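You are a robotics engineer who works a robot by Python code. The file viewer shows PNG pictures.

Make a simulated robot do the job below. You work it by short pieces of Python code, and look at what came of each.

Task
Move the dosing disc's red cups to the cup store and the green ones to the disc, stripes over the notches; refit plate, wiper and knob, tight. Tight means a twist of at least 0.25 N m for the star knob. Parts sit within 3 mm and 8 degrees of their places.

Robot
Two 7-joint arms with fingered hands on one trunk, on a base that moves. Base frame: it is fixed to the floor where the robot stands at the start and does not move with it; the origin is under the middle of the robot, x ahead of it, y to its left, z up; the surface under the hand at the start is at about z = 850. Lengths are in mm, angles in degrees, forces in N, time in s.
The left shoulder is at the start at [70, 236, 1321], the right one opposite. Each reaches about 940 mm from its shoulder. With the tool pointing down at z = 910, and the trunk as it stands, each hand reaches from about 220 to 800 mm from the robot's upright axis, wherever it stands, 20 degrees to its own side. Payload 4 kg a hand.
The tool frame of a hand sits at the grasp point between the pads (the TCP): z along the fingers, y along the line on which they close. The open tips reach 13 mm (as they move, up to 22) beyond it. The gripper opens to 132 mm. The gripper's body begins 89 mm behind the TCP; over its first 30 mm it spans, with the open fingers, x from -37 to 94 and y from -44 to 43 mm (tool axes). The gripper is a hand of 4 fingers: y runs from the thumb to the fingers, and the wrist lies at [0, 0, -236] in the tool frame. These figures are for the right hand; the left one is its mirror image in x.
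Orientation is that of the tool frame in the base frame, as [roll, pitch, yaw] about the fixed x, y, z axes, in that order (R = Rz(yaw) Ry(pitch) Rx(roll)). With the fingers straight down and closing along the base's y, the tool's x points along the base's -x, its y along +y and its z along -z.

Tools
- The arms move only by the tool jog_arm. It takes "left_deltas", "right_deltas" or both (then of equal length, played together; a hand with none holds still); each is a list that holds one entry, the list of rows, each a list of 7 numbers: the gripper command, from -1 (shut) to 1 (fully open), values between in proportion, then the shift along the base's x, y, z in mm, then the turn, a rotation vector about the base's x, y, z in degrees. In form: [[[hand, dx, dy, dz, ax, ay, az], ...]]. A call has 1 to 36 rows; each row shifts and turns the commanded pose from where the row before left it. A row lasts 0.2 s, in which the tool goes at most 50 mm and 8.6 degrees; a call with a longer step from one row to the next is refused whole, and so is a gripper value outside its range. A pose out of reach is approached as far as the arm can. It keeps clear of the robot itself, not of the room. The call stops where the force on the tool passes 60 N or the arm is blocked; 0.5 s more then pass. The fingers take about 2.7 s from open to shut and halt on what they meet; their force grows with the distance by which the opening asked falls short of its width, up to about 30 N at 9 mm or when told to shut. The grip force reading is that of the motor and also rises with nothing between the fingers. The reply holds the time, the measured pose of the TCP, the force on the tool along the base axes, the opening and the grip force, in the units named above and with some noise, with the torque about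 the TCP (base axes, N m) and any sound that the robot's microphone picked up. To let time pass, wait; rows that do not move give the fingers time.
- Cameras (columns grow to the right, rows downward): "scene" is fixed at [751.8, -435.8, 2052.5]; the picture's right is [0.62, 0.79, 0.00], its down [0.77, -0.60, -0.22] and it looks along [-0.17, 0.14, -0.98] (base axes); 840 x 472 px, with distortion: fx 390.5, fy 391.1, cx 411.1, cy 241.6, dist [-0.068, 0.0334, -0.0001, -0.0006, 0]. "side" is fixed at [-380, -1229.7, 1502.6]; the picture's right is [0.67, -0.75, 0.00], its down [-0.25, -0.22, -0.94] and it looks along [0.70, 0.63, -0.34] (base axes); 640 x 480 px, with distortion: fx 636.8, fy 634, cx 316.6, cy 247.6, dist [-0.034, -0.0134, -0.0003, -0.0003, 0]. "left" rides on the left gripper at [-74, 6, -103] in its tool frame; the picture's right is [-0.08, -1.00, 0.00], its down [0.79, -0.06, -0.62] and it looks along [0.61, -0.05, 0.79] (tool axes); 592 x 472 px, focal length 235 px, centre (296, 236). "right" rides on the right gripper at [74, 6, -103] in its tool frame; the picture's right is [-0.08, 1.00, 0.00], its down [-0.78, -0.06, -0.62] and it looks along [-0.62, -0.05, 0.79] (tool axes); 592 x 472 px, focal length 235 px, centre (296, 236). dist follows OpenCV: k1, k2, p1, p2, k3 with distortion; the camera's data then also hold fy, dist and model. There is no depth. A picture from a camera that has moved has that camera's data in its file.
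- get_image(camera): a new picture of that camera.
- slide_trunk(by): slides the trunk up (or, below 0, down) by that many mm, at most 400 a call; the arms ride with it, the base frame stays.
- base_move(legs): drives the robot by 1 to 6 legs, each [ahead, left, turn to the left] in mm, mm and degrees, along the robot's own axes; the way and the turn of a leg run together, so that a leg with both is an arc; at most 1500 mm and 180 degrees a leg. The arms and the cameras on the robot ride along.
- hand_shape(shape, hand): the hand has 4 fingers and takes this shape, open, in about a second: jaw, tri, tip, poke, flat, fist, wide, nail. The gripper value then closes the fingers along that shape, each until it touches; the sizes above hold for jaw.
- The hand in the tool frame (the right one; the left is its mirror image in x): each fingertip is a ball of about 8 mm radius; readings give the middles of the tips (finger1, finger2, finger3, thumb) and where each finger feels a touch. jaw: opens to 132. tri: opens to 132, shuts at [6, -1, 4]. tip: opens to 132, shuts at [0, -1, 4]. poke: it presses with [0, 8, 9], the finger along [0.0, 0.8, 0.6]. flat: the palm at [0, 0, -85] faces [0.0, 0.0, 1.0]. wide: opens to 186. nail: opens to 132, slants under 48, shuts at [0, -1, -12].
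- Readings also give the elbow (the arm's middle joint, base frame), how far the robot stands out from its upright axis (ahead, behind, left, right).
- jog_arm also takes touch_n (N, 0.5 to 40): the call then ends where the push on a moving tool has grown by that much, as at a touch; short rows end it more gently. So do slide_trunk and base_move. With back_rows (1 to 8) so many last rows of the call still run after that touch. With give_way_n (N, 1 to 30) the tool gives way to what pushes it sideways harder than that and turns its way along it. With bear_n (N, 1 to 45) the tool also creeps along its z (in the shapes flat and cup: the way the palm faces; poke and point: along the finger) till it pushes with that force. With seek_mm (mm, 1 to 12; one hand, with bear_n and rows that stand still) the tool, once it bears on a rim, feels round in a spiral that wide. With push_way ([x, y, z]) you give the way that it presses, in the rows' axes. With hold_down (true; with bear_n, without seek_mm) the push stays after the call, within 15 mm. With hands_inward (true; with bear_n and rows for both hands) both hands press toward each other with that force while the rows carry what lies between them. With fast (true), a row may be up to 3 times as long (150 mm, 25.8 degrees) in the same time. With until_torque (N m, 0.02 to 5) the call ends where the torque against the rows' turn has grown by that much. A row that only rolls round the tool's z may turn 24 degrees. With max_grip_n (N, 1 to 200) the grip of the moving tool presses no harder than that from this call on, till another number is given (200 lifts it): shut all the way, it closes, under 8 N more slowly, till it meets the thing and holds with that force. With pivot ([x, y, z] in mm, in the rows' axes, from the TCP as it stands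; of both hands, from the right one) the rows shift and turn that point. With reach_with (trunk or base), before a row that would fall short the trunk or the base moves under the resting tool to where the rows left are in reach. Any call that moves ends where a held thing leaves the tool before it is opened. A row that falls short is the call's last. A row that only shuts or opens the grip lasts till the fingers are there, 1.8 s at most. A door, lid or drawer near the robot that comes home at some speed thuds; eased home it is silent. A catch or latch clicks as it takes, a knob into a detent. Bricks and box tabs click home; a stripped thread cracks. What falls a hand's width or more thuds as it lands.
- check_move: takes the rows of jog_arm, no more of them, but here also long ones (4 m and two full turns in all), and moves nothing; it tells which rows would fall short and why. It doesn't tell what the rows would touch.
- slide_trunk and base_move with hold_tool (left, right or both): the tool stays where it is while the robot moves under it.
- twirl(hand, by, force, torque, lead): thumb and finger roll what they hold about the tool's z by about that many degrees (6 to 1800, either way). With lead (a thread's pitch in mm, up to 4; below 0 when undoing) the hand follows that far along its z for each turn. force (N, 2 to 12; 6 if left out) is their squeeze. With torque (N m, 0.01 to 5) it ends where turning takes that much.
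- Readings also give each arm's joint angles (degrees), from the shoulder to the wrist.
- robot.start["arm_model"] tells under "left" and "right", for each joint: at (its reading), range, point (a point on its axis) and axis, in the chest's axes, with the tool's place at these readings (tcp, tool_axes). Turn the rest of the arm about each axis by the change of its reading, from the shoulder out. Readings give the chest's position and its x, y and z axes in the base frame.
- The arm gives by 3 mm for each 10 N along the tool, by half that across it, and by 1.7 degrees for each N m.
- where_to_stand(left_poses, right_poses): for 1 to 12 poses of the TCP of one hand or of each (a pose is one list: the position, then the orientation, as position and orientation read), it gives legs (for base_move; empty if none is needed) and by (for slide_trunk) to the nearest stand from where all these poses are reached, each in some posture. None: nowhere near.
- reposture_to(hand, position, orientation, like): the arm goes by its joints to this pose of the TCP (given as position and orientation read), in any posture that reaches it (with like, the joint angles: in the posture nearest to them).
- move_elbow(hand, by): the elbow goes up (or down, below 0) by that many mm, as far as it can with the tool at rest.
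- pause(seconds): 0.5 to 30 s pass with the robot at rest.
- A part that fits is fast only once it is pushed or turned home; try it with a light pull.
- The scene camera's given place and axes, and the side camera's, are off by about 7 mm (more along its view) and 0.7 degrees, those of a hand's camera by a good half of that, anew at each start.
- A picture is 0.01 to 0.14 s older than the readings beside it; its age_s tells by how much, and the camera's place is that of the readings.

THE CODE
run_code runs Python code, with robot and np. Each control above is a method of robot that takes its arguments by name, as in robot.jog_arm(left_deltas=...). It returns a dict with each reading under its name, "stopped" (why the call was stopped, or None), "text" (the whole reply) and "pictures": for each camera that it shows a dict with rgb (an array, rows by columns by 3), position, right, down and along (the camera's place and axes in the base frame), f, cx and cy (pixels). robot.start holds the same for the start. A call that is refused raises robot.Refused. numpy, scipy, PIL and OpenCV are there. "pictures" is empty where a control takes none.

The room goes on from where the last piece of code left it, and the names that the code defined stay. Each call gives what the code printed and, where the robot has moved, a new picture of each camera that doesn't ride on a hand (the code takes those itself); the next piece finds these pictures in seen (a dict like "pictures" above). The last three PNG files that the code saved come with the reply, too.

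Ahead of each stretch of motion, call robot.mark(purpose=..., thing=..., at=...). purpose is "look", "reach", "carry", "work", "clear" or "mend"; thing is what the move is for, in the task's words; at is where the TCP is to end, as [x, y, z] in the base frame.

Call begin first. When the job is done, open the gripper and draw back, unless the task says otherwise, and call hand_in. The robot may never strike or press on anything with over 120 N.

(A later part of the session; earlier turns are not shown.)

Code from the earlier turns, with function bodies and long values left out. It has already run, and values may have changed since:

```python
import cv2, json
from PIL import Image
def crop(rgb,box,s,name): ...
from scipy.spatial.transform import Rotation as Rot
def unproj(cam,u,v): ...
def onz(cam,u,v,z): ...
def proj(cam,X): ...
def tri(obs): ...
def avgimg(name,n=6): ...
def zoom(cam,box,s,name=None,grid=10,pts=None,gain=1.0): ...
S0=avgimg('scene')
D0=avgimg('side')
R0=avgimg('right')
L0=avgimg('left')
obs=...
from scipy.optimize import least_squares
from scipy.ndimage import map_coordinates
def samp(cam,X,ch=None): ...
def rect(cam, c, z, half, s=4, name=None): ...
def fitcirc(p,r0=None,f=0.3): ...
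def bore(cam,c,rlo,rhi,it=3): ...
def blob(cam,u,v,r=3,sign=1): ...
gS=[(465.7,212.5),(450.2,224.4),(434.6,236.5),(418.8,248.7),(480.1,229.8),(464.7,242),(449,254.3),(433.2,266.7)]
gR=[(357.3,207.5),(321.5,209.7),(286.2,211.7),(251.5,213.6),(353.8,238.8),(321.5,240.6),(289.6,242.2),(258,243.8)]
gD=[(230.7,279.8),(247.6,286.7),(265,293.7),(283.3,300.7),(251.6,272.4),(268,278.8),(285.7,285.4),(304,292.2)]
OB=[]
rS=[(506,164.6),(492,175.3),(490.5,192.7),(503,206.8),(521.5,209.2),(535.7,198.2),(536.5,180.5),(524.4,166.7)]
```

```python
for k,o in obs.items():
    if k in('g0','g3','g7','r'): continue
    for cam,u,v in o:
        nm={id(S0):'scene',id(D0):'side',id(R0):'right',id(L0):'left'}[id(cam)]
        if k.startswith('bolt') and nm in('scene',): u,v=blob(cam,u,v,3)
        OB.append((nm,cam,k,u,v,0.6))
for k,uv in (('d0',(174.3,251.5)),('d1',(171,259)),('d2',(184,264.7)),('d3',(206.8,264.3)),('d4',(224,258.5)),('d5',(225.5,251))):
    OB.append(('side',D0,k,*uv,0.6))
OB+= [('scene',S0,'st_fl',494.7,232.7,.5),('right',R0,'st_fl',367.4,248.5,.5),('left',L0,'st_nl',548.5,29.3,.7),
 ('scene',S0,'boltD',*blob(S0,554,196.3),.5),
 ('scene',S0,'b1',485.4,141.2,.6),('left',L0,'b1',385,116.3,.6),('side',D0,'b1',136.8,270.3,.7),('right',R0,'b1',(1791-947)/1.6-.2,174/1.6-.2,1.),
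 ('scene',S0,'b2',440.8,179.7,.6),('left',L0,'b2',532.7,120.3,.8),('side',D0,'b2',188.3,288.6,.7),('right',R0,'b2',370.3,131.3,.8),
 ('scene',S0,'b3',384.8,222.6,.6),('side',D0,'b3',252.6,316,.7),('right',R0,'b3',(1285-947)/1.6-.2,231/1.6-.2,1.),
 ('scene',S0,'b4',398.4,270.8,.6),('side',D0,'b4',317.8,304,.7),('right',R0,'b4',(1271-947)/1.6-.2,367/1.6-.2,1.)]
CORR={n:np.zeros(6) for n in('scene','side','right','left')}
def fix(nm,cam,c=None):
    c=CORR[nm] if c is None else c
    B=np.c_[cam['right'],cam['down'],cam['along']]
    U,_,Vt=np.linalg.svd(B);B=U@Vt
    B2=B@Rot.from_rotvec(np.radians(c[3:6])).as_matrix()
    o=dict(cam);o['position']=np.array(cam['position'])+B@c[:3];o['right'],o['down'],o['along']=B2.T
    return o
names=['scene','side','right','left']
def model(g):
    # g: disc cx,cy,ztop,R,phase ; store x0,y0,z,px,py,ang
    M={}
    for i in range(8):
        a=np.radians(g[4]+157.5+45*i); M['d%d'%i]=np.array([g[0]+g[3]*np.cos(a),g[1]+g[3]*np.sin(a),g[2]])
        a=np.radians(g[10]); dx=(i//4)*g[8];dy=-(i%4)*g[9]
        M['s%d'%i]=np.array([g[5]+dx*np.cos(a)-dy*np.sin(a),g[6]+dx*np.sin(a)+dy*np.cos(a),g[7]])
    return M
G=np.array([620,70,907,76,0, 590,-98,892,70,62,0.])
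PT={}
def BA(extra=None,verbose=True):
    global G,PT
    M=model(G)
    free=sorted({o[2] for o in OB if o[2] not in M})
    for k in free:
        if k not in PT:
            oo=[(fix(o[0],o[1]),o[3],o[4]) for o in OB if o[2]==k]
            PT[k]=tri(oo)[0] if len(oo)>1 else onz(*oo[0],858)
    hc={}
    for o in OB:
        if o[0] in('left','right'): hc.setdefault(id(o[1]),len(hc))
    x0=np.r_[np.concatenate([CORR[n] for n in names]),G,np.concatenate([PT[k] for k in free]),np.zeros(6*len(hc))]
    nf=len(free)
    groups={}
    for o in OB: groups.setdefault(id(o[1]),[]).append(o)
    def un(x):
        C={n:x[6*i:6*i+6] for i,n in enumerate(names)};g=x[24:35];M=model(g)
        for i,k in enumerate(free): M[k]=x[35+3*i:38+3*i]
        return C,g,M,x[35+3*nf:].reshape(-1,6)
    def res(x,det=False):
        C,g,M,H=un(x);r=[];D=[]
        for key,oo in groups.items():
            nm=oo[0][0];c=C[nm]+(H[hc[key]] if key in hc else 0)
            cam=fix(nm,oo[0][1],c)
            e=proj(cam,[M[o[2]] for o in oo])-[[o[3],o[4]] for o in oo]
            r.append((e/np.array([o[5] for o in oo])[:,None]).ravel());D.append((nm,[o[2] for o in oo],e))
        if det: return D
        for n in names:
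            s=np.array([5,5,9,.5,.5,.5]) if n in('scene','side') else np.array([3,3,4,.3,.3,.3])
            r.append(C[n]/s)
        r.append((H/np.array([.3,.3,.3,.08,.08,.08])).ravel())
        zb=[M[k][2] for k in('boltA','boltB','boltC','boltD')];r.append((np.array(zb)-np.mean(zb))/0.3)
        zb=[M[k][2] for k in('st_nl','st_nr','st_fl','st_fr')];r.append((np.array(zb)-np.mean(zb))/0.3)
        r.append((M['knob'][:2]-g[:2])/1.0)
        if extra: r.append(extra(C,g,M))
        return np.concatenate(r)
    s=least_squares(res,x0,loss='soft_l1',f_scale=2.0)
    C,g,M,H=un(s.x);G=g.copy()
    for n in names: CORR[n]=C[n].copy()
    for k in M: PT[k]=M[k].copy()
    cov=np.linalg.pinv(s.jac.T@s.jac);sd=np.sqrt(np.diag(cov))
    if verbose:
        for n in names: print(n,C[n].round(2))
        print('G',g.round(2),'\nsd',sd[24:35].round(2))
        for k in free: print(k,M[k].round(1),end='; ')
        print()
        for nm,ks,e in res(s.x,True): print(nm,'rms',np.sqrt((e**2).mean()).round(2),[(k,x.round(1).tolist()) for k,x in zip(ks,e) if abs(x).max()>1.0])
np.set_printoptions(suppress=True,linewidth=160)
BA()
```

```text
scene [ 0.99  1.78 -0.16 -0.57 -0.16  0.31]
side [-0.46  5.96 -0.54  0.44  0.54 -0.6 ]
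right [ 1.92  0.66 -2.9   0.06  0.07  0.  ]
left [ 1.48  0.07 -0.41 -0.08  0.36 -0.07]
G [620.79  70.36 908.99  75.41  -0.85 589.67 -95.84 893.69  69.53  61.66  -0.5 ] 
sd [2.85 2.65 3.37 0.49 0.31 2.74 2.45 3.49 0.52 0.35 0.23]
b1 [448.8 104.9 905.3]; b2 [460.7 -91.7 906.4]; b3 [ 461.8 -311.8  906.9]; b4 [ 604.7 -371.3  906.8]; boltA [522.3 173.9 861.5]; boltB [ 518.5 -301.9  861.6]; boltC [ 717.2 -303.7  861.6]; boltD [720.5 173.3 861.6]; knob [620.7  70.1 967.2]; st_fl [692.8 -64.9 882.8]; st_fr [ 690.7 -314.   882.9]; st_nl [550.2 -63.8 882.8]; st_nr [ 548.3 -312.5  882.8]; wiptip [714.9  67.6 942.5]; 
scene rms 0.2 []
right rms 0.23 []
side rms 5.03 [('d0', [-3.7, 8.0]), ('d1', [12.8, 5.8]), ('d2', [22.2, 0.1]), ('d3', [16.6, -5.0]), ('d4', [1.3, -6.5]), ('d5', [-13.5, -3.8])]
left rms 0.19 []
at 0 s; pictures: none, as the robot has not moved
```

```python
OB=[(o[0],o[1],'d%d'%((int(o[2][1])-1)%8),*o[3:]) if (o[0]=='side' and o[2][0]=='d') else o for o in OB]
BA()
def top(cam,c,z,half,s=4,name=None,step=20,circles=(),gain=1.0):
    hx,hy=(half,half) if np.isscalar(half) else half
    im=rect(cam,c,z,half,s).copy()
    if gain!=1.0: im=(255*(im/255.)**(1/gain)).astype(np.uint8)
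    f=lambda x,y:((c[1]+hy-y)*s,(c[0]+hx-x)*s)
    for y in range(int(np.ceil((c[1]-hy)/step))*step,int(c[1]+hy),step):
        X=int(round(f(0,y)[0]));cv2.line(im,(X,0),(X,8),(255,255,0),1);cv2.putText(im,str(y),(X-12,20),0,0.4,(255,255,0),1)
    for x in range(int(np.ceil((c[0]-hx)/step))*step,int(c[0]+hx),step):
        Y=int(round(f(x,0)[1]));cv2.line(im,(0,Y),(8,Y),(255,255,0),1);cv2.putText(im,str(x),(10,Y+4),0,0.4,(255,255,0),1)
    for x,y,r in circles:
        u,v=f(x,y);cv2.circle(im,(int(u*16),int(v*16)),int(r*s*16),(255,255,0),1,cv2.LINE_AA,4)
    if name: Image.fromarray(im).save(name)
    return im
Sf=fix('scene',S0);Df=fix('side',D0);Rf=fix('right',R0);Lf=fix('left',L0)
top(Sf,(600,-80),855,(230,400),2,'a.png',50)
top(Sf,(620,70),G[2],120,4.5,'b.png',circles=[(*PT['d%d'%i][:2],22) for i in range(8)]+[(620.8,70.4,60)])
# side elevation at the disc axis
def elev(cam,c,hw,z0,z1,s,name=None,d=None,gain=1.3):
    if d is None:
        v=np.r_[np.array(c[:2])-cam['position'][:2],0];v/=np.linalg.norm(v);d=np.array([v[1],-v[0],0])
    a=np.arange(z1,z0,-1/s);b=np.arange(-hw,hw,1/s)
    X=np.zeros((len(a),len(b),3));X[...]=np.r_[c[:2],0];X[...,2]=a[:,None];X+=b[None,:,None]*np.array(d)
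    uv=proj(cam,X.reshape(-1,3)).reshape(len(a),len(b),2).astype(np.float32)
    im=cv2.remap(cam['rgb'],uv[...,0],uv[...,1],cv2.INTER_CUBIC)
    im=(255*(im/255.)**(1/gain)).astype(np.uint8)
    for z in range(z0,z1,10):
        Y=int((z1-z)*s);cv2.line(im,(0,Y),(12,Y),(255,255,0),1);cv2.putText(im,str(z),(14,Y+4),0,0.4,(255,255,0),1)
        cv2.line(im,(int(hw*s)-3,Y),(int(hw*s)+3,Y),(255,255,0),1)
    for t in range(-hw,hw,10):
        Xx=int((t+hw)*s);cv2.line(im,(Xx,0),(Xx,8),(255,255,0),1);cv2.putText(im,str(t),(Xx-10,20),0,0.4,(255,255,0),1)
    if name: Image.fromarray(im).save(name)
    return im
D1=avgimg('side',16);Df=fix('side',D1)
elev(Df,G[:2],120,820,1000,6,'c.png');
```

```text
scene [ 0.39  1.91 -0.19 -0.58 -0.14  0.37]
side [ 1.09  0.83 -0.9   0.12  0.47 -0.42]
right [ 2.03 -0.9  -1.37  0.14  0.09  0.08]
left [ 1.34  0.05 -0.67 -0.08  0.16 -0.12]
G [621.18  70.98 906.74  75.94  -0.58 589.58 -95.18 890.31  69.64  61.82  -0.57] 
sd [2.84 2.63 3.28 0.47 0.3  2.71 2.44 3.33 0.51 0.34 0.23]
b1 [448.4 105.7 902.9]; b2 [460.1 -91.3 904.2]; b3 [ 461.1 -311.5  904.5]; b4 [ 604.2 -371.2  903.6]; boltA [522.3 175.2 858.5]; boltB [ 517.8 -301.6  858.5]; boltC [ 716.7 -303.6  858.5]; boltD [721.1 174.4 858.5]; knob [620.9  70.9 963.6]; st_fl [692.8 -64.4 880. ]; st_fr [ 690.1 -313.9  880. ]; st_nl [550.  -63.5 880. ]; st_nr [ 547.7 -312.2  879.9]; wiptip [715.3  69.1 938. ]; 
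scene rms 0.19 []
right rms 0.24 []
side rms 0.23 []
left rms 0.17 []
at 0 s; pictures: a.png, b.png, c.png
```

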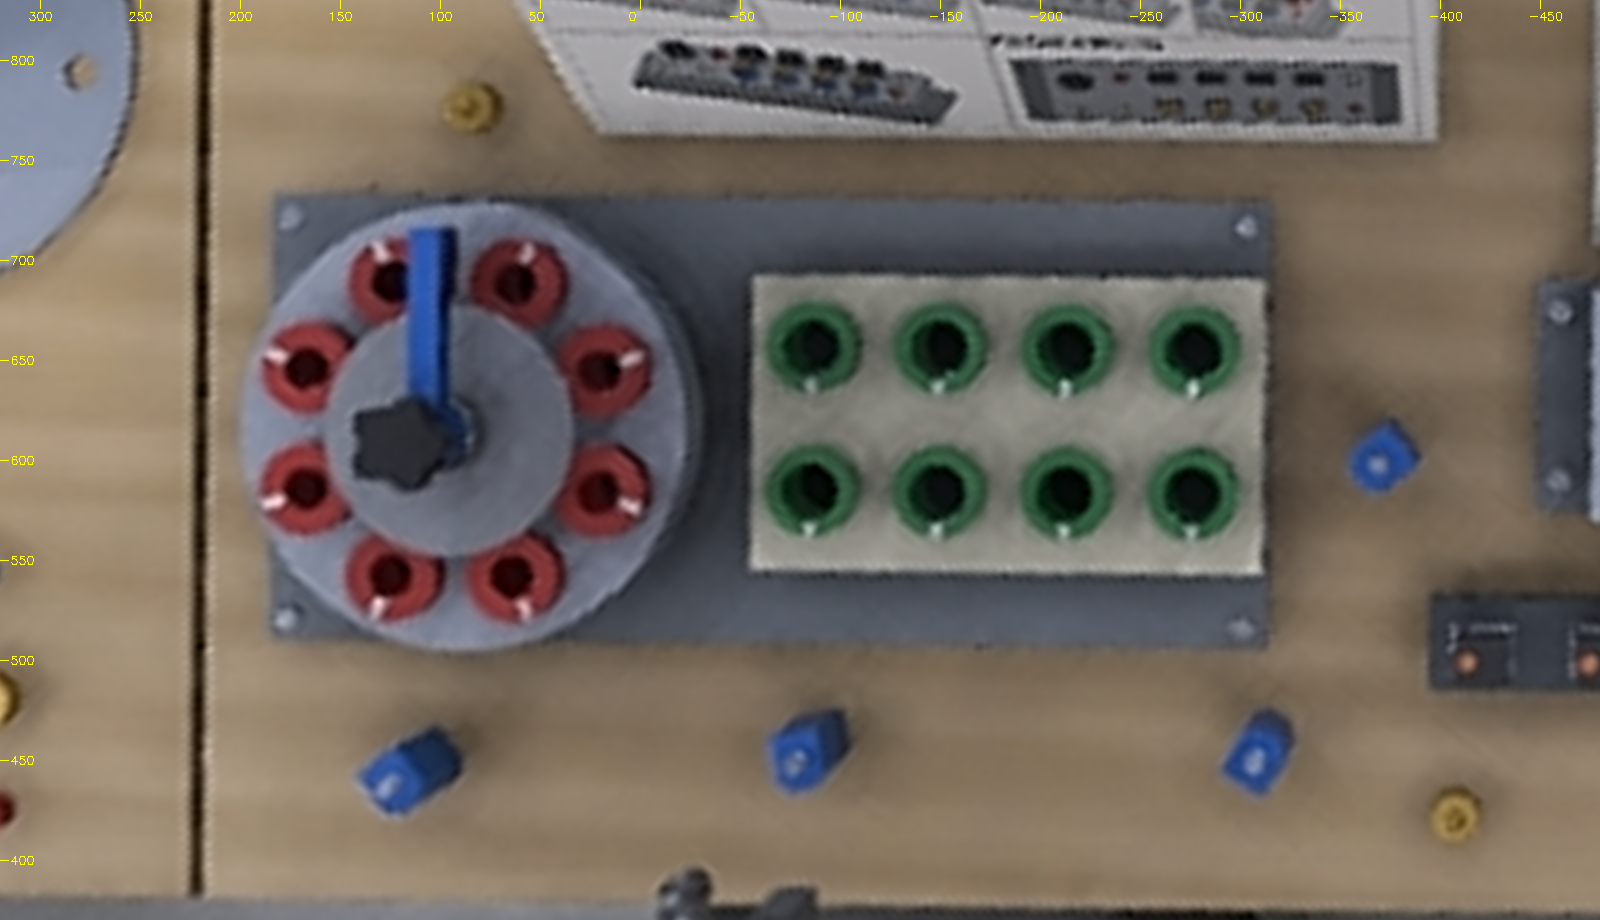

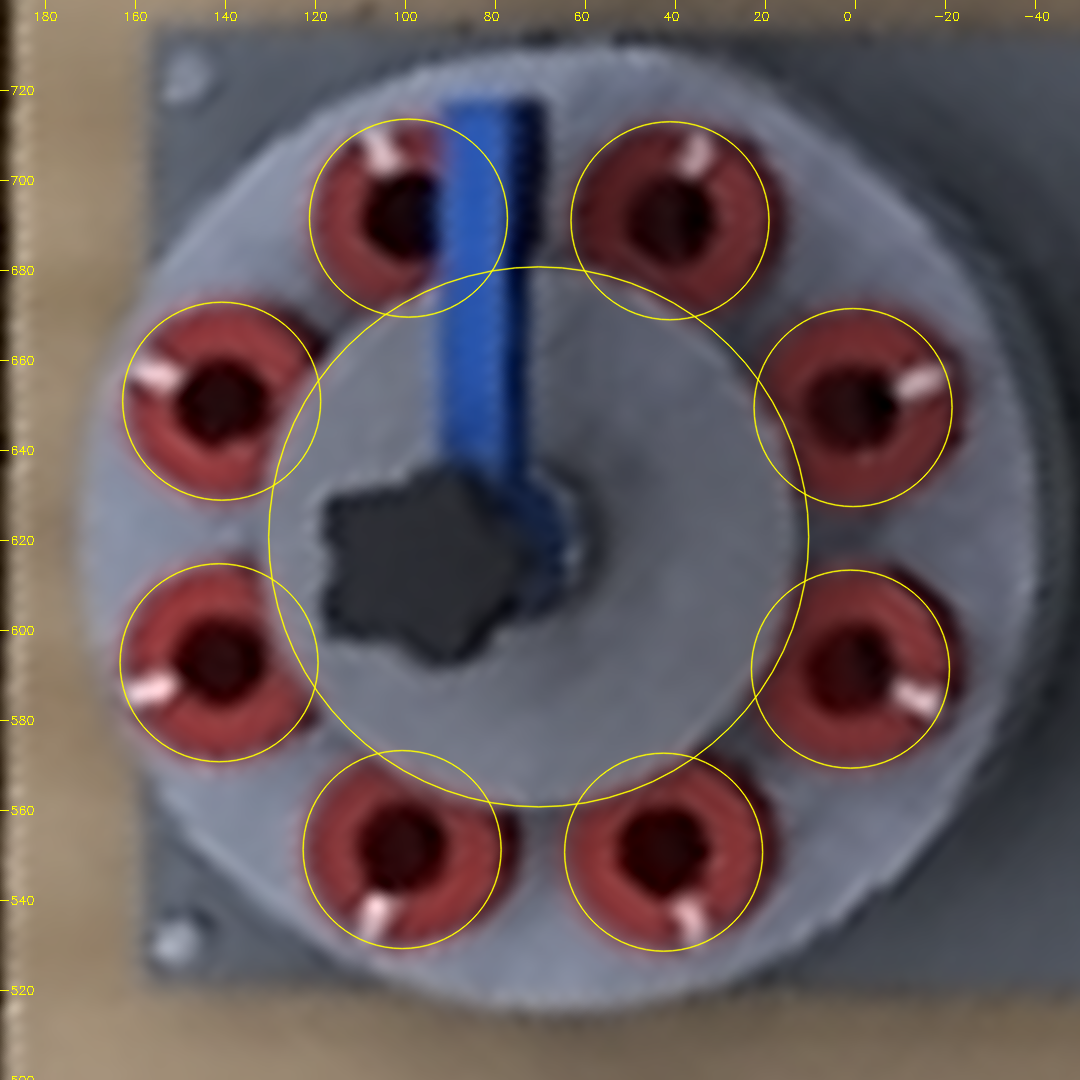

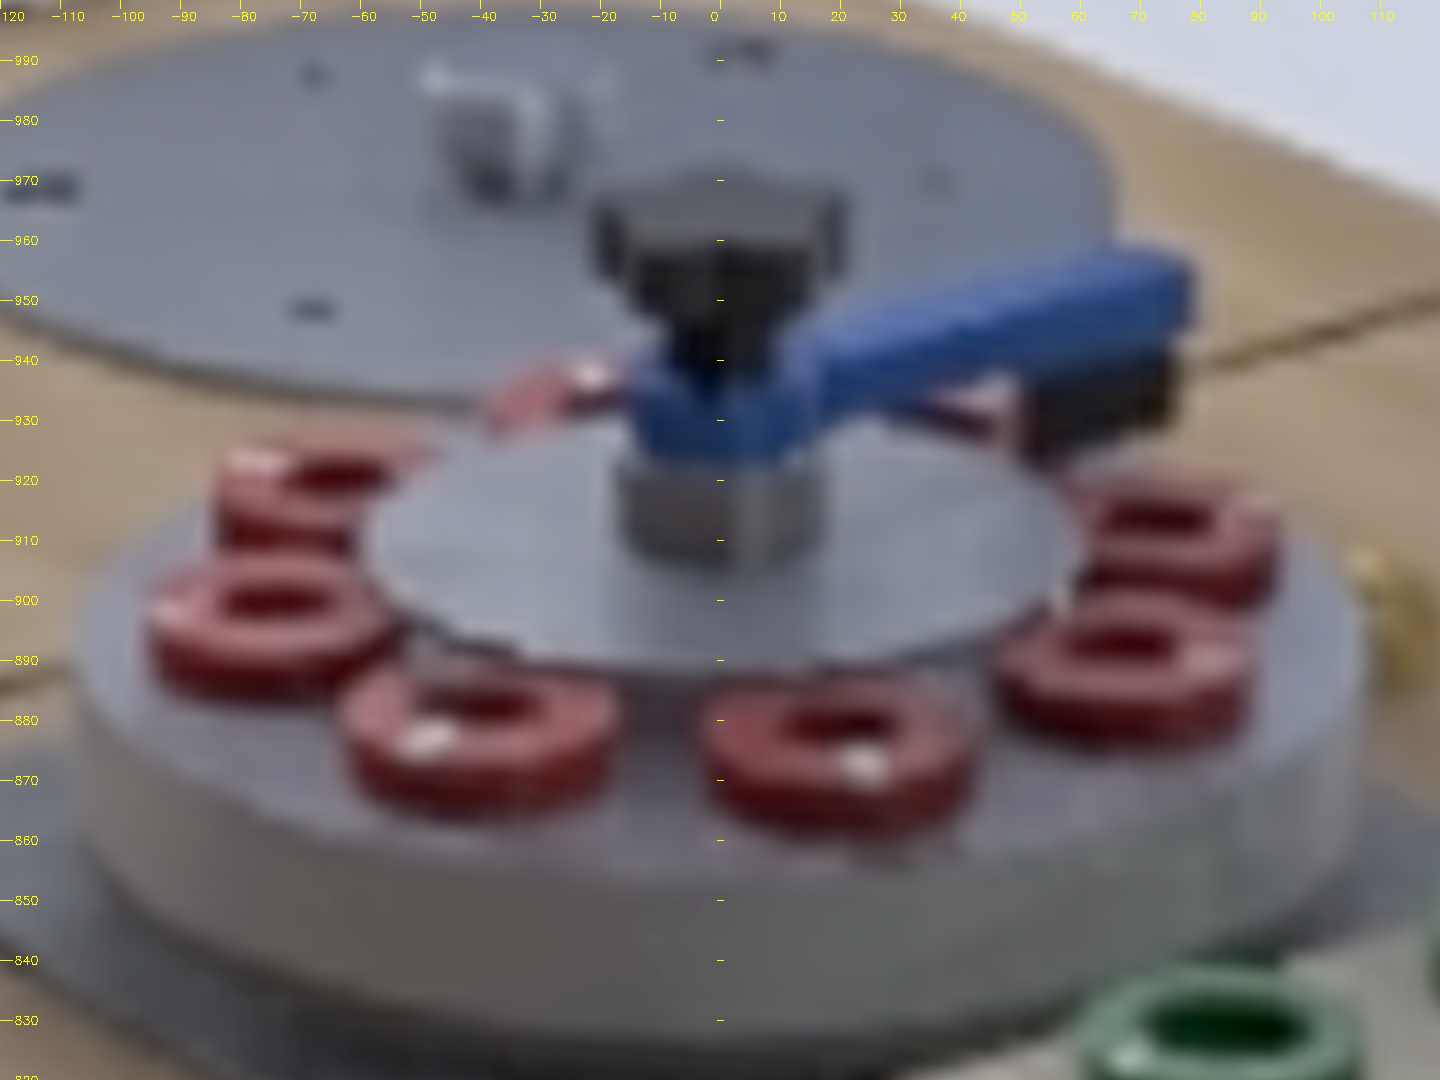

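```python
top(Sf,(650,50),852,(300,500),1.6,'a.png',50)
# card corners
for k,o in {'card_tl':[(Sf,597.5,258.3),(Df,289.5,167)],'card_bl':[(Sf,528,235.7),(Df,251.5,264)],'card_br':[(Sf,424.5,319),(Df,368,306)],'card_tr':[(Sf,466,370),(Df,409.5,193)]}.items():
    X,e=tri(o);print(k,X.round(0),e)
def Rpsi(psi): return Rot.from_euler('z',psi,degrees=True)*Rot.from_euler('xyz',[180,0,180],degrees=True)
def chk(hand,p0,psi0,pts):
    rows=[];p=np.array(p0,float);ps=psi0
    for q,psi in pts:
        d=np.array(q)-p; n=max(1,int(np.ceil(abs(psi-ps)/90)))
        for i in range(n): rows.append([1,*(d/n),0,0,(psi-ps)/n])
        p=np.array(q,float);ps=psi
    r=robot.check_move(**{hand+'_deltas':[np.array(rows).tolist()]})
    return r
r=chk('right',robot.start['right_position'],0,[((621,71,970),90),((621,71,970),270)]);print(r['text']);print(r.keys())
r=chk('right',robot.start['right_position'],0,[((621,71,970),0),((621,71,970),-90)]);print(r['text'])
r=chk('left',robot.start['left_position'],0,[((621,71,970),90),((621,71,970),-240)]);print(r['text'])
```

```text
card_tl [ 915.   17. 1112.] [[-0.3, 1.4], [-1.2, -0.3]]
card_bl [765.  20. 854.] [[-0.0, 0.2], [-0.2, -0.1]]
card_br [ 762. -397.  854.] [[0.0, -0.1], [0.1, 0.0]]
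card_tr [ 910. -402. 1111.] [[0.2, -0.7], [0.7, -0.0]]
right hand would fall short: row 3 (row 3: joint 3, 7 at its end (1 is at the shoulder); short by 2.0 mm and 7.0 degrees; another posture of the arm reaches the last pose; with reach_with the robot looks for a place from which the rows are in reach)
right fingertips at the last pose, as now bent (base frame): [[693.0, 93.0, 966.0], [693.0, 70.0, 966.0], [693.0, 47.0, 966.0], [544.0, 70.0, 967.0]]
dict_keys(['stopped', 'text', 'right hand would fall short', 'right fingertips at the last pose, as now bent (base frame)', 'pictures'])
every row is in reach
right fingertips at the last pose, as now bent (base frame): [[693.0, 93.0, 966.0], [693.0, 70.0, 966.0], [693.0, 47.0, 966.0], [544.0, 70.0, 967.0]]
left hand would fall short: row 4, 5 (row 4: joint 3, 7 at its end (1 is at the shoulder); short by 1.0 mm and 82.0 degrees; another posture of the arm reaches the last pose; with reach_with the robot looks for a place from which the rows are in reach)
left fingertips at the last pose, as now bent (base frame): [[544.0, 53.0, 965.0], [556.0, 33.0, 965.0], [567.0, 13.0, 965.0], [686.0, 108.0, 966.0]]
at 0 s; pictures: scene, side, a.png
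```

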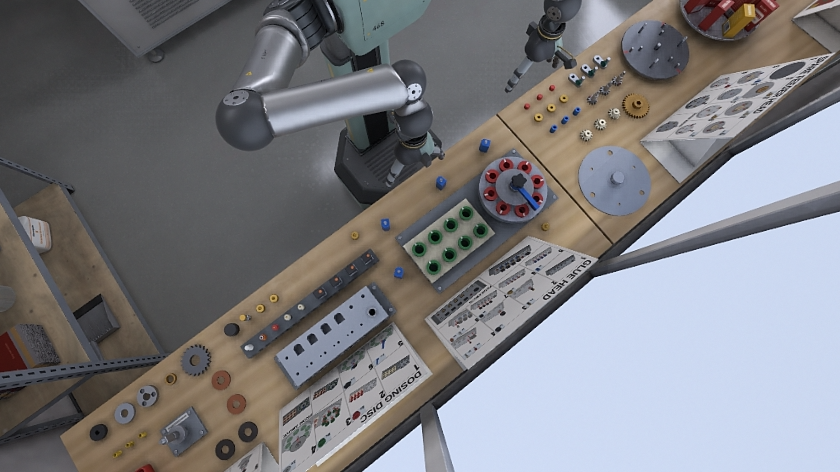

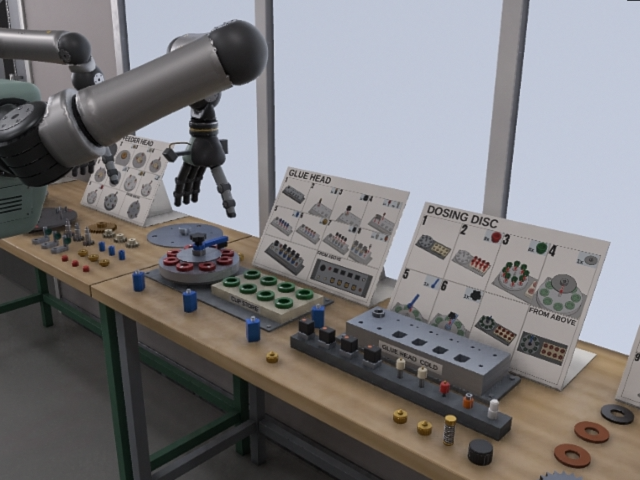

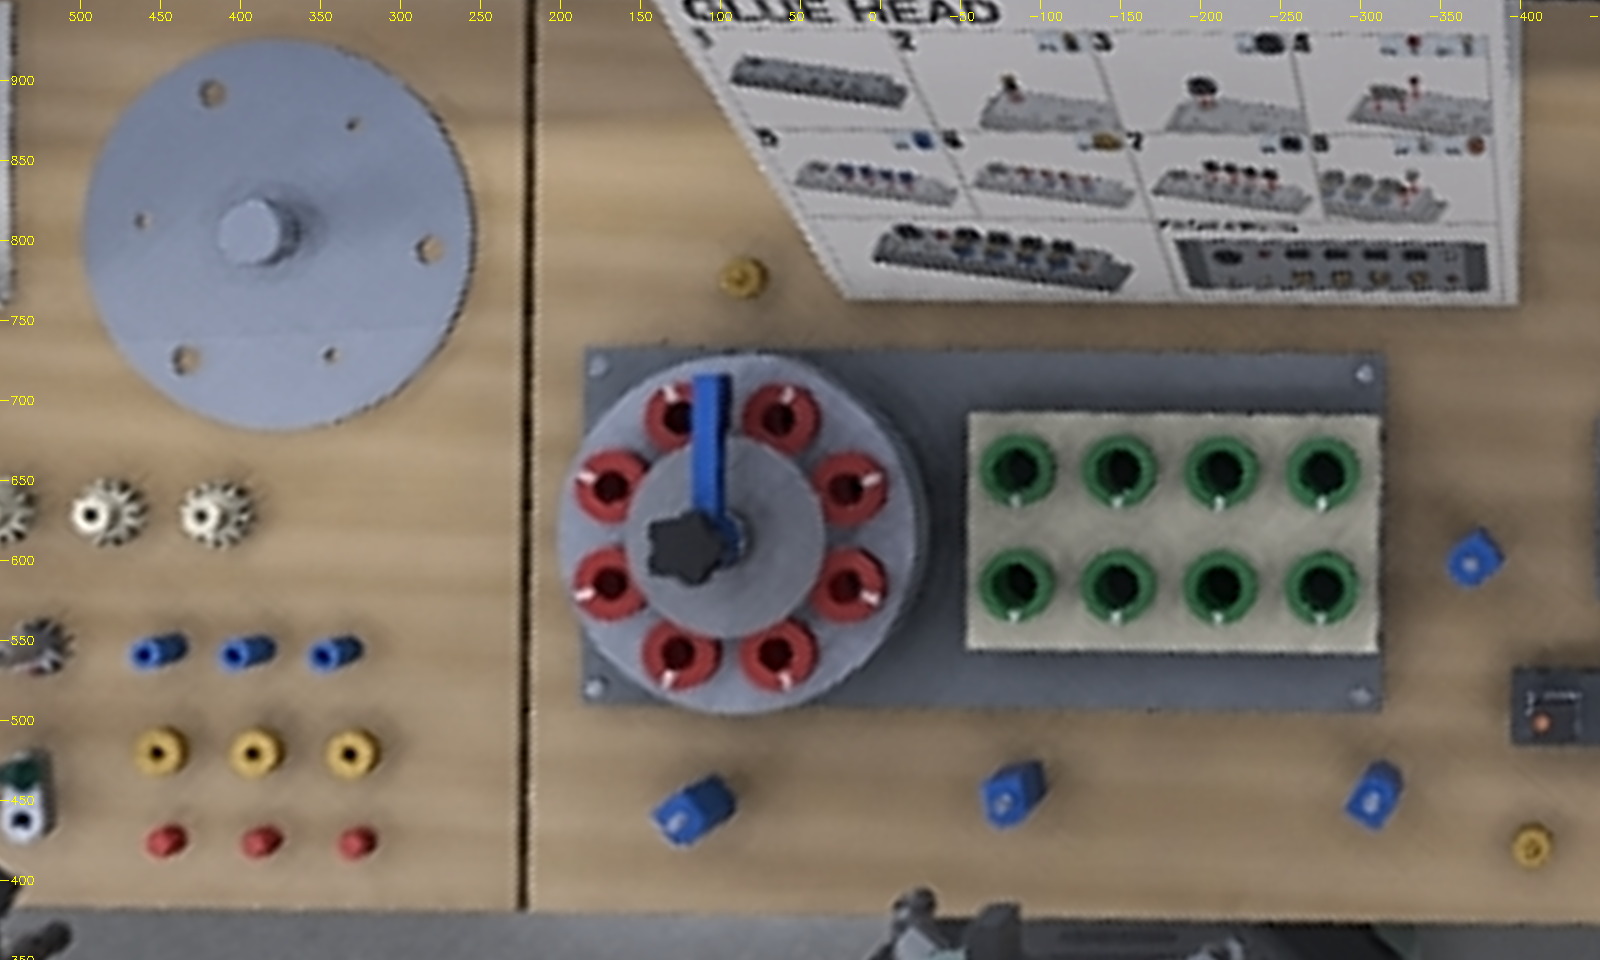

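```python
def pose(p,psi):
    return [float(x) for x in p]+[float(x) for x in Rpsi(psi).as_euler('xyz',degrees=True)]
rp=[pose([*PT['d%d'%i][:2],z],90-22.5+45*i if i<5 else 90-22.5+45*i-360) for i,z in zip(range(8),[915]*8)]+[pose([*PT['s7'][:2],900],90),pose([*PT['s3'][:2],900],90),pose([445,-200,875],0),pose([692,100,1000],-67)]
print(robot.where_to_stand(right_poses=rp,left_poses=[pose([640,71,945],0),pose([640,71,1020],0)])['text'])
for i in (4,5,6):
    print(i,chk('right',robot.start['right_position'],0,[((*PT['d%d'%i][:2],915),0)])['text'])
# base outline from the scene picture
top(Sf,(100,0),150,(450,450),1,'a.png',50);
```

```text
legs: [[150.0, 0.0, 0.0], [0.0, 0.0, 15.0]]
by: 100.0
4 right hand would fall short: row 1 (row 1: joint 2, 3 at its end (1 is at the shoulder); short by 31.0 mm and 0.0 degrees; another posture of the arm reaches the last pose; with reach_with the robot looks for a place from which the rows are in reach)
right fingertips at the last pose, as now bent (base frame): [[666.0, 114.0, 911.0], [689.0, 114.0, 911.0], [712.0, 114.0, 911.0], [689.0, -35.0, 912.0]]
5 right hand would fall short: row 1 (row 1: joint 2, 3 at its end (1 is at the shoulder); short by 60.0 mm and 0.0 degrees; no clear posture reaches the last pose from here; it does with the base 100.0 mm ahead and 0.0 to the left; it does with the tool turned by [21.0, -21.0, 0.0] degrees about the base axes; with reach_with the robot looks for a place from which the rows are in reach)
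right fingertips at the last pose, as now bent (base frame): [[667.0, 172.0, 911.0], [690.0, 172.0, 911.0], [713.0, 172.0, 911.0], [690.0, 23.0, 912.0]]
6 right hand would fall short: row 1 (row 1: joint 2 at its end (1 is at the shoulder); short by 63.0 mm and 0.0 degrees; no clear posture reaches the last pose from here; it does with the base 100.0 mm ahead and 0.0 to the left; it does with the tool turned by [11.0, -11.0, 0.0] degrees about the base axes; with reach_with the robot looks for a place from which the rows are in reach)
right fingertips at the last pose, as now bent (base frame): [[626.0, 214.0, 911.0], [649.0, 214.0, 911.0], [672.0, 214.0, 911.0], [649.0, 65.0, 912.0]]
at 0 s; pictures: scene, side, a.png
```

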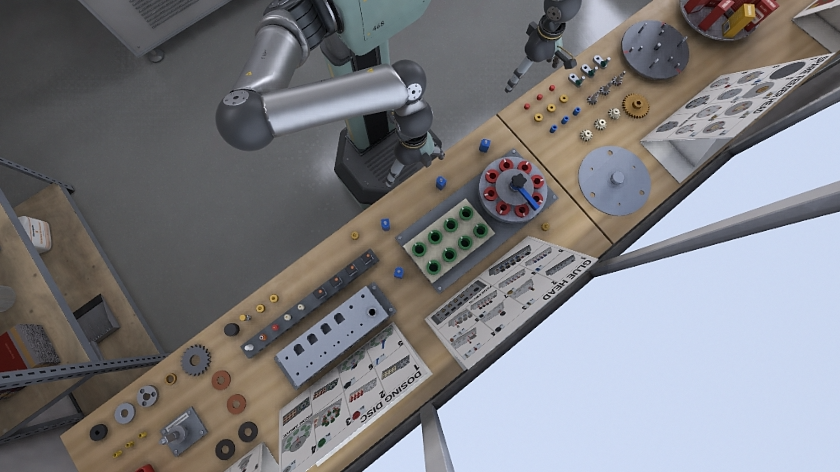

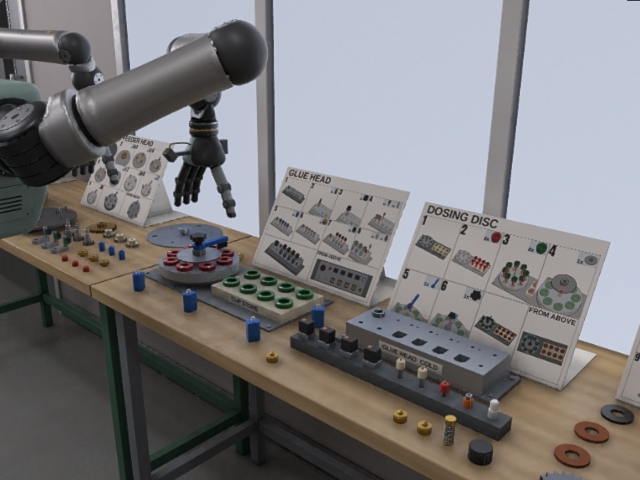

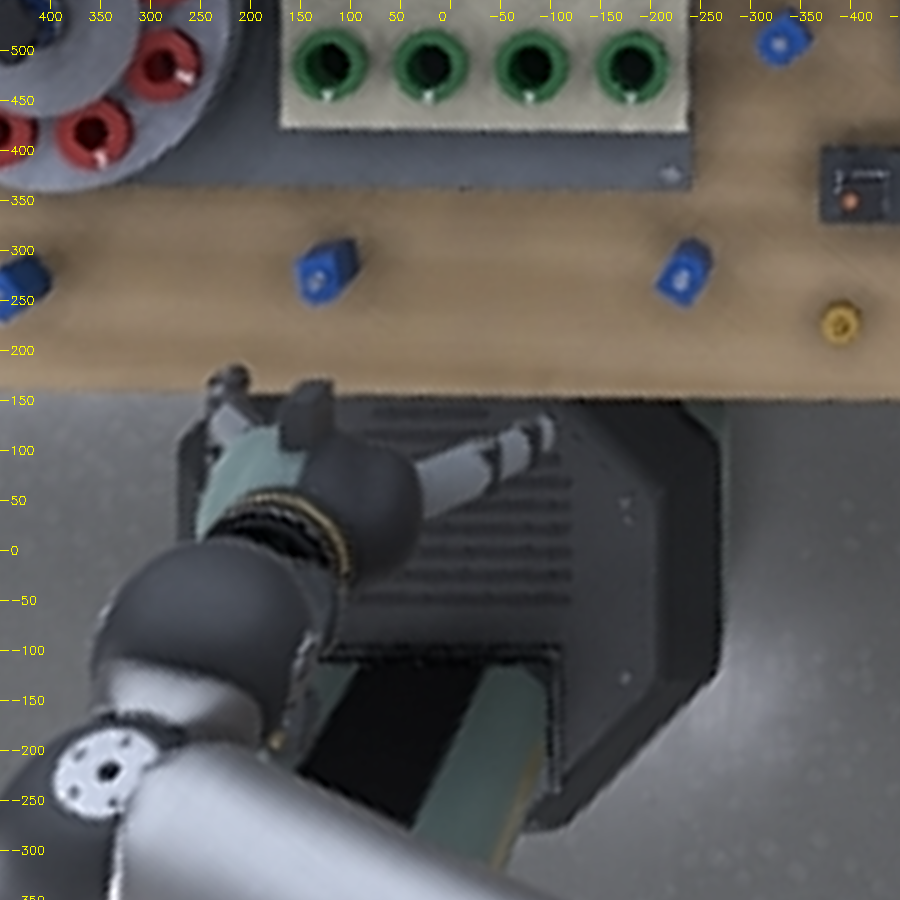

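```python
PSI={0:67.5,1:112.5,2:157.5,3:202.5,4:227.5,5:-47.5,6:-22.5,7:22.5}
p0=robot.start['right_position']
for sh in [(70,130,0),(80,180,0),(80,180,60),(60,220,0)]:
    sh=np.array(sh);bad=[]
    for i in range(8):
        for j in (0,7):
            s=np.r_[PT['s%d'%j][:2],900]-sh;d=np.r_[PT['d%d'%i][:2],915]-sh
            t=chk('right',p0,0,[(s+[0,0,60],90),(s,90),(s+[0,0,90],90),(d+[0,0,80],PSI[i]),(d,PSI[i]),(d+[0,0,80],PSI[i]),(s+[0,0,90],90)])['text'].split('\n')[0]
            if 'every row' not in t: bad.append((i,j,t[28:120]))
    k=np.array([621,71,970])-sh
    for pts in ([(k,-50),(k,245)],[(k,0),(np.array([445,-200,880])-sh,0)],[(k,90),(np.array([445,10,880])-sh,90)]):
        t=chk('right',p0,0,pts)['text'].split('\n')[0]
        if 'every row' not in t: bad.append(t[28:120])
    for ps in (0,-90,-180,90):
        t=chk('left',robot.start['left_position'],0,[(np.array([650,71,1020])-sh,ps),(np.array([650,71,945])-sh,ps)])['text'].split('\n')[0]
        if 'every row' not in t: bad.append(('L',ps,t[28:120]))
    print(sh,*bad,sep='\n   ')
```

```text
[ 70 130   0]
   ('L', -180, 'row 2, 3 (row 2: joint 3, 7 at its end (1 is at the shoulder); short by 170.0 mm and 90.0 de')
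[ 80 180   0]
   ('L', -180, 'row 2, 3 (row 2: joint 3, 7 at its end (1 is at the shoulder); short by 179.0 mm and 85.0 de')
[ 80 180  60]
   ('L', -90, "row 2 (row 2: the arm would meet the robot's body; short by 50.0 mm and 0.0 degrees; another")
   ('L', -180, 'row 2, 3 (row 2: joint 3, 7 at its end (1 is at the shoulder); short by 189.0 mm and 85.0 de')
[ 60 220   0]
   ('L', 0, 'row 1, 2 (row 1: joint 2 at its end (1 is at the shoulder); short by 18.0 mm and 0.0 degrees')
   ('L', -90, "row 1, 2 (row 1: the arm would meet the robot's body; short by 33.0 mm and 7.0 degrees; no c")
   ('L', -180, 'row 2, 3 (row 2: joint 3, 7 at its end (1 is at the shoulder); short by 193.0 mm and 83.0 de')
   ('L', 90, 'row 1, 2 (row 1: joint 2 at its end (1 is at the shoulder); short by 19.0 mm and 4.0 degrees')
at 0 s; pictures: scene, side
```

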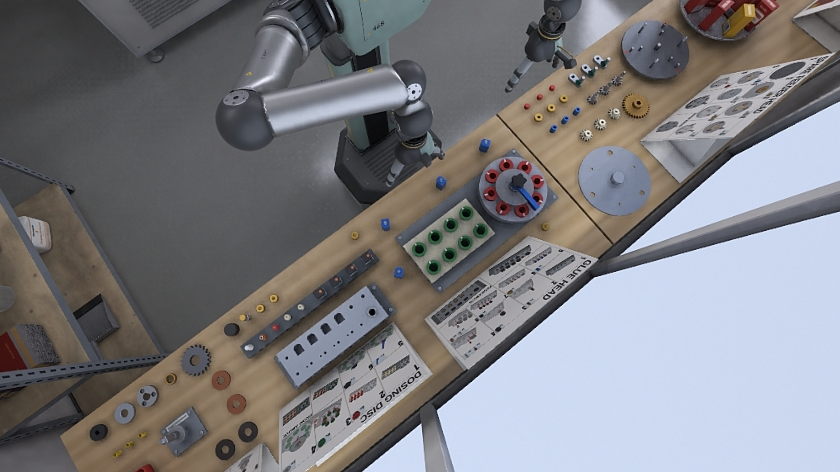

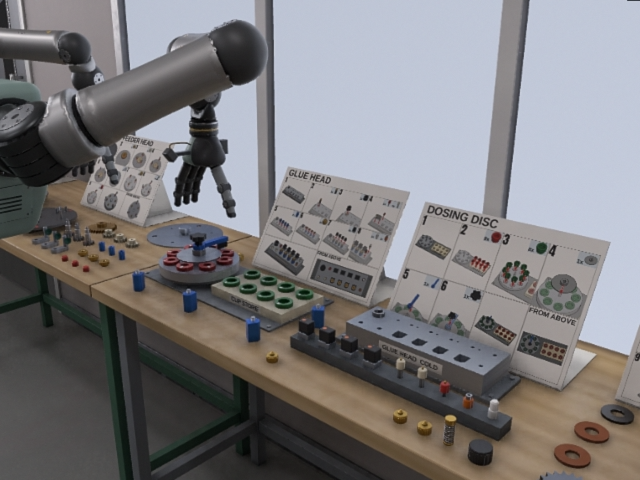

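```python
robot.mark(purpose='reach',thing='star knob',at=[621,71,970])
r=robot.base_move(legs=[[80,140,0]]);print(r['text'])
r=robot.hand_shape(shape='tip',hand='right');print(r['text'])
ST=r
R1=avgimg('right',4);L1=avgimg('left',4)
zoom(R1,(0,0,592,472),2.5,'a.png',grid=20)
zoom(L1,(0,0,592,472),2,'b.png',grid=20);
```

```text
t: 2.0
left_position: [509.1, 362.7, 1138.7]
left_orientation: [-179.9, -0.2, -179.9]
left_force: [0.3, 0.4, 0.2]
left_wrist_torque: [0.01, 0.01, 0.02]
left_width: 131.8
left_grip_force: 0.0
left_shape: jaw
left_fingertips: [[-22.7, 73.8, 4.7], [-0.2, 74.7, 3.7], [22.8, 73.7, 4.0], [-0.9, -75.4, 3.8]]
left_joint angles: [126.2, 48.0, -108.6, 125.2, -83.7, 24.4, -105.3]
left_elbow: [360.2, 611.1, 1462.7]
right_position: [523.6, -51.4, 1135.7]
right_orientation: [-179.9, -0.1, 180.0]
right_force: [-1.0, -0.6, 0.3]
right_wrist_torque: [-0.02, 0.03, -0.01]
right_width: 131.5
right_grip_force: 0.0
right_shape: jaw
right_fingertips: [[23.3, 74.0, 4.6], [0.2, 74.4, 4.9], [-23.4, 73.9, 5.6], [-0.2, -74.7, 3.9]]
right_joint angles: [122.2, 42.4, -105.3, 121.5, -83.7, 23.5, 77.2]
right_elbow: [387.1, -309.2, 1461.5]
trunk travel left (down, up): [-800.0, 140.0]
robot x, y, heading: [81.7, 137.2, 0.1]
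stands out: [531.0, 288.0, 550.0, 520.0]
chest position: [83.1, 138.9, 1319.8]
chest axes: [[1.0, 0.0002, -0.0037], [-0.0002, 1.0, -0.0008], [0.0037, 0.0008, 1.0]]
t: 2.9
left_position: [510.4, 363.1, 1139.3]
left_orientation: [-180.0, -0.1, -179.9]
left_force: [0.2, 0.3, -0.6]
left_wrist_torque: [-0.03, -0.04, 0.02]
left_width: 131.8
left_grip_force: 0.1
left_shape: jaw
left_fingertips: [[-22.7, 73.8, 4.7], [-0.2, 74.7, 3.7], [22.8, 73.7, 4.0], [-0.9, -75.4, 3.8]]
left_joint angles: [126.2, 47.9, -108.6, 125.2, -83.7, 24.4, -105.3]
left_elbow: [360.8, 610.1, 1463.3]
right_position: [525.0, -52.3, 1136.1]
right_orientation: [-180.0, -0.1, 180.0]
right_force: [0.4, 0.2, -0.6]
right_wrist_torque: [0.03, 0.0, 0.0]
right_width: 131.6
right_grip_force: 0.2
right_shape: tip
right_fingertips: [[23.4, 98.5, -10.0], [0.2, 74.4, 4.9], [-23.0, 99.5, -10.4], [0.0, -75.5, 4.0]]
right_joint angles: [122.2, 42.4, -105.3, 121.5, -83.7, 23.5, 77.2]
right_elbow: [389.1, -308.7, 1458.9]
trunk travel left (down, up): [-800.0, 140.0]
robot x, y, heading: [81.6, 137.1, 0.1]
stands out: [531.0, 288.0, 549.0, 521.0]
chest position: [83.9, 139.2, 1321.2]
chest axes: [[1.0, 0.0, -0.0031], [0.0, 1.0, 0.0], [0.0031, 0.0, 1.0]]
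at 3 s; pictures: scene, side, a.png, b.png
```

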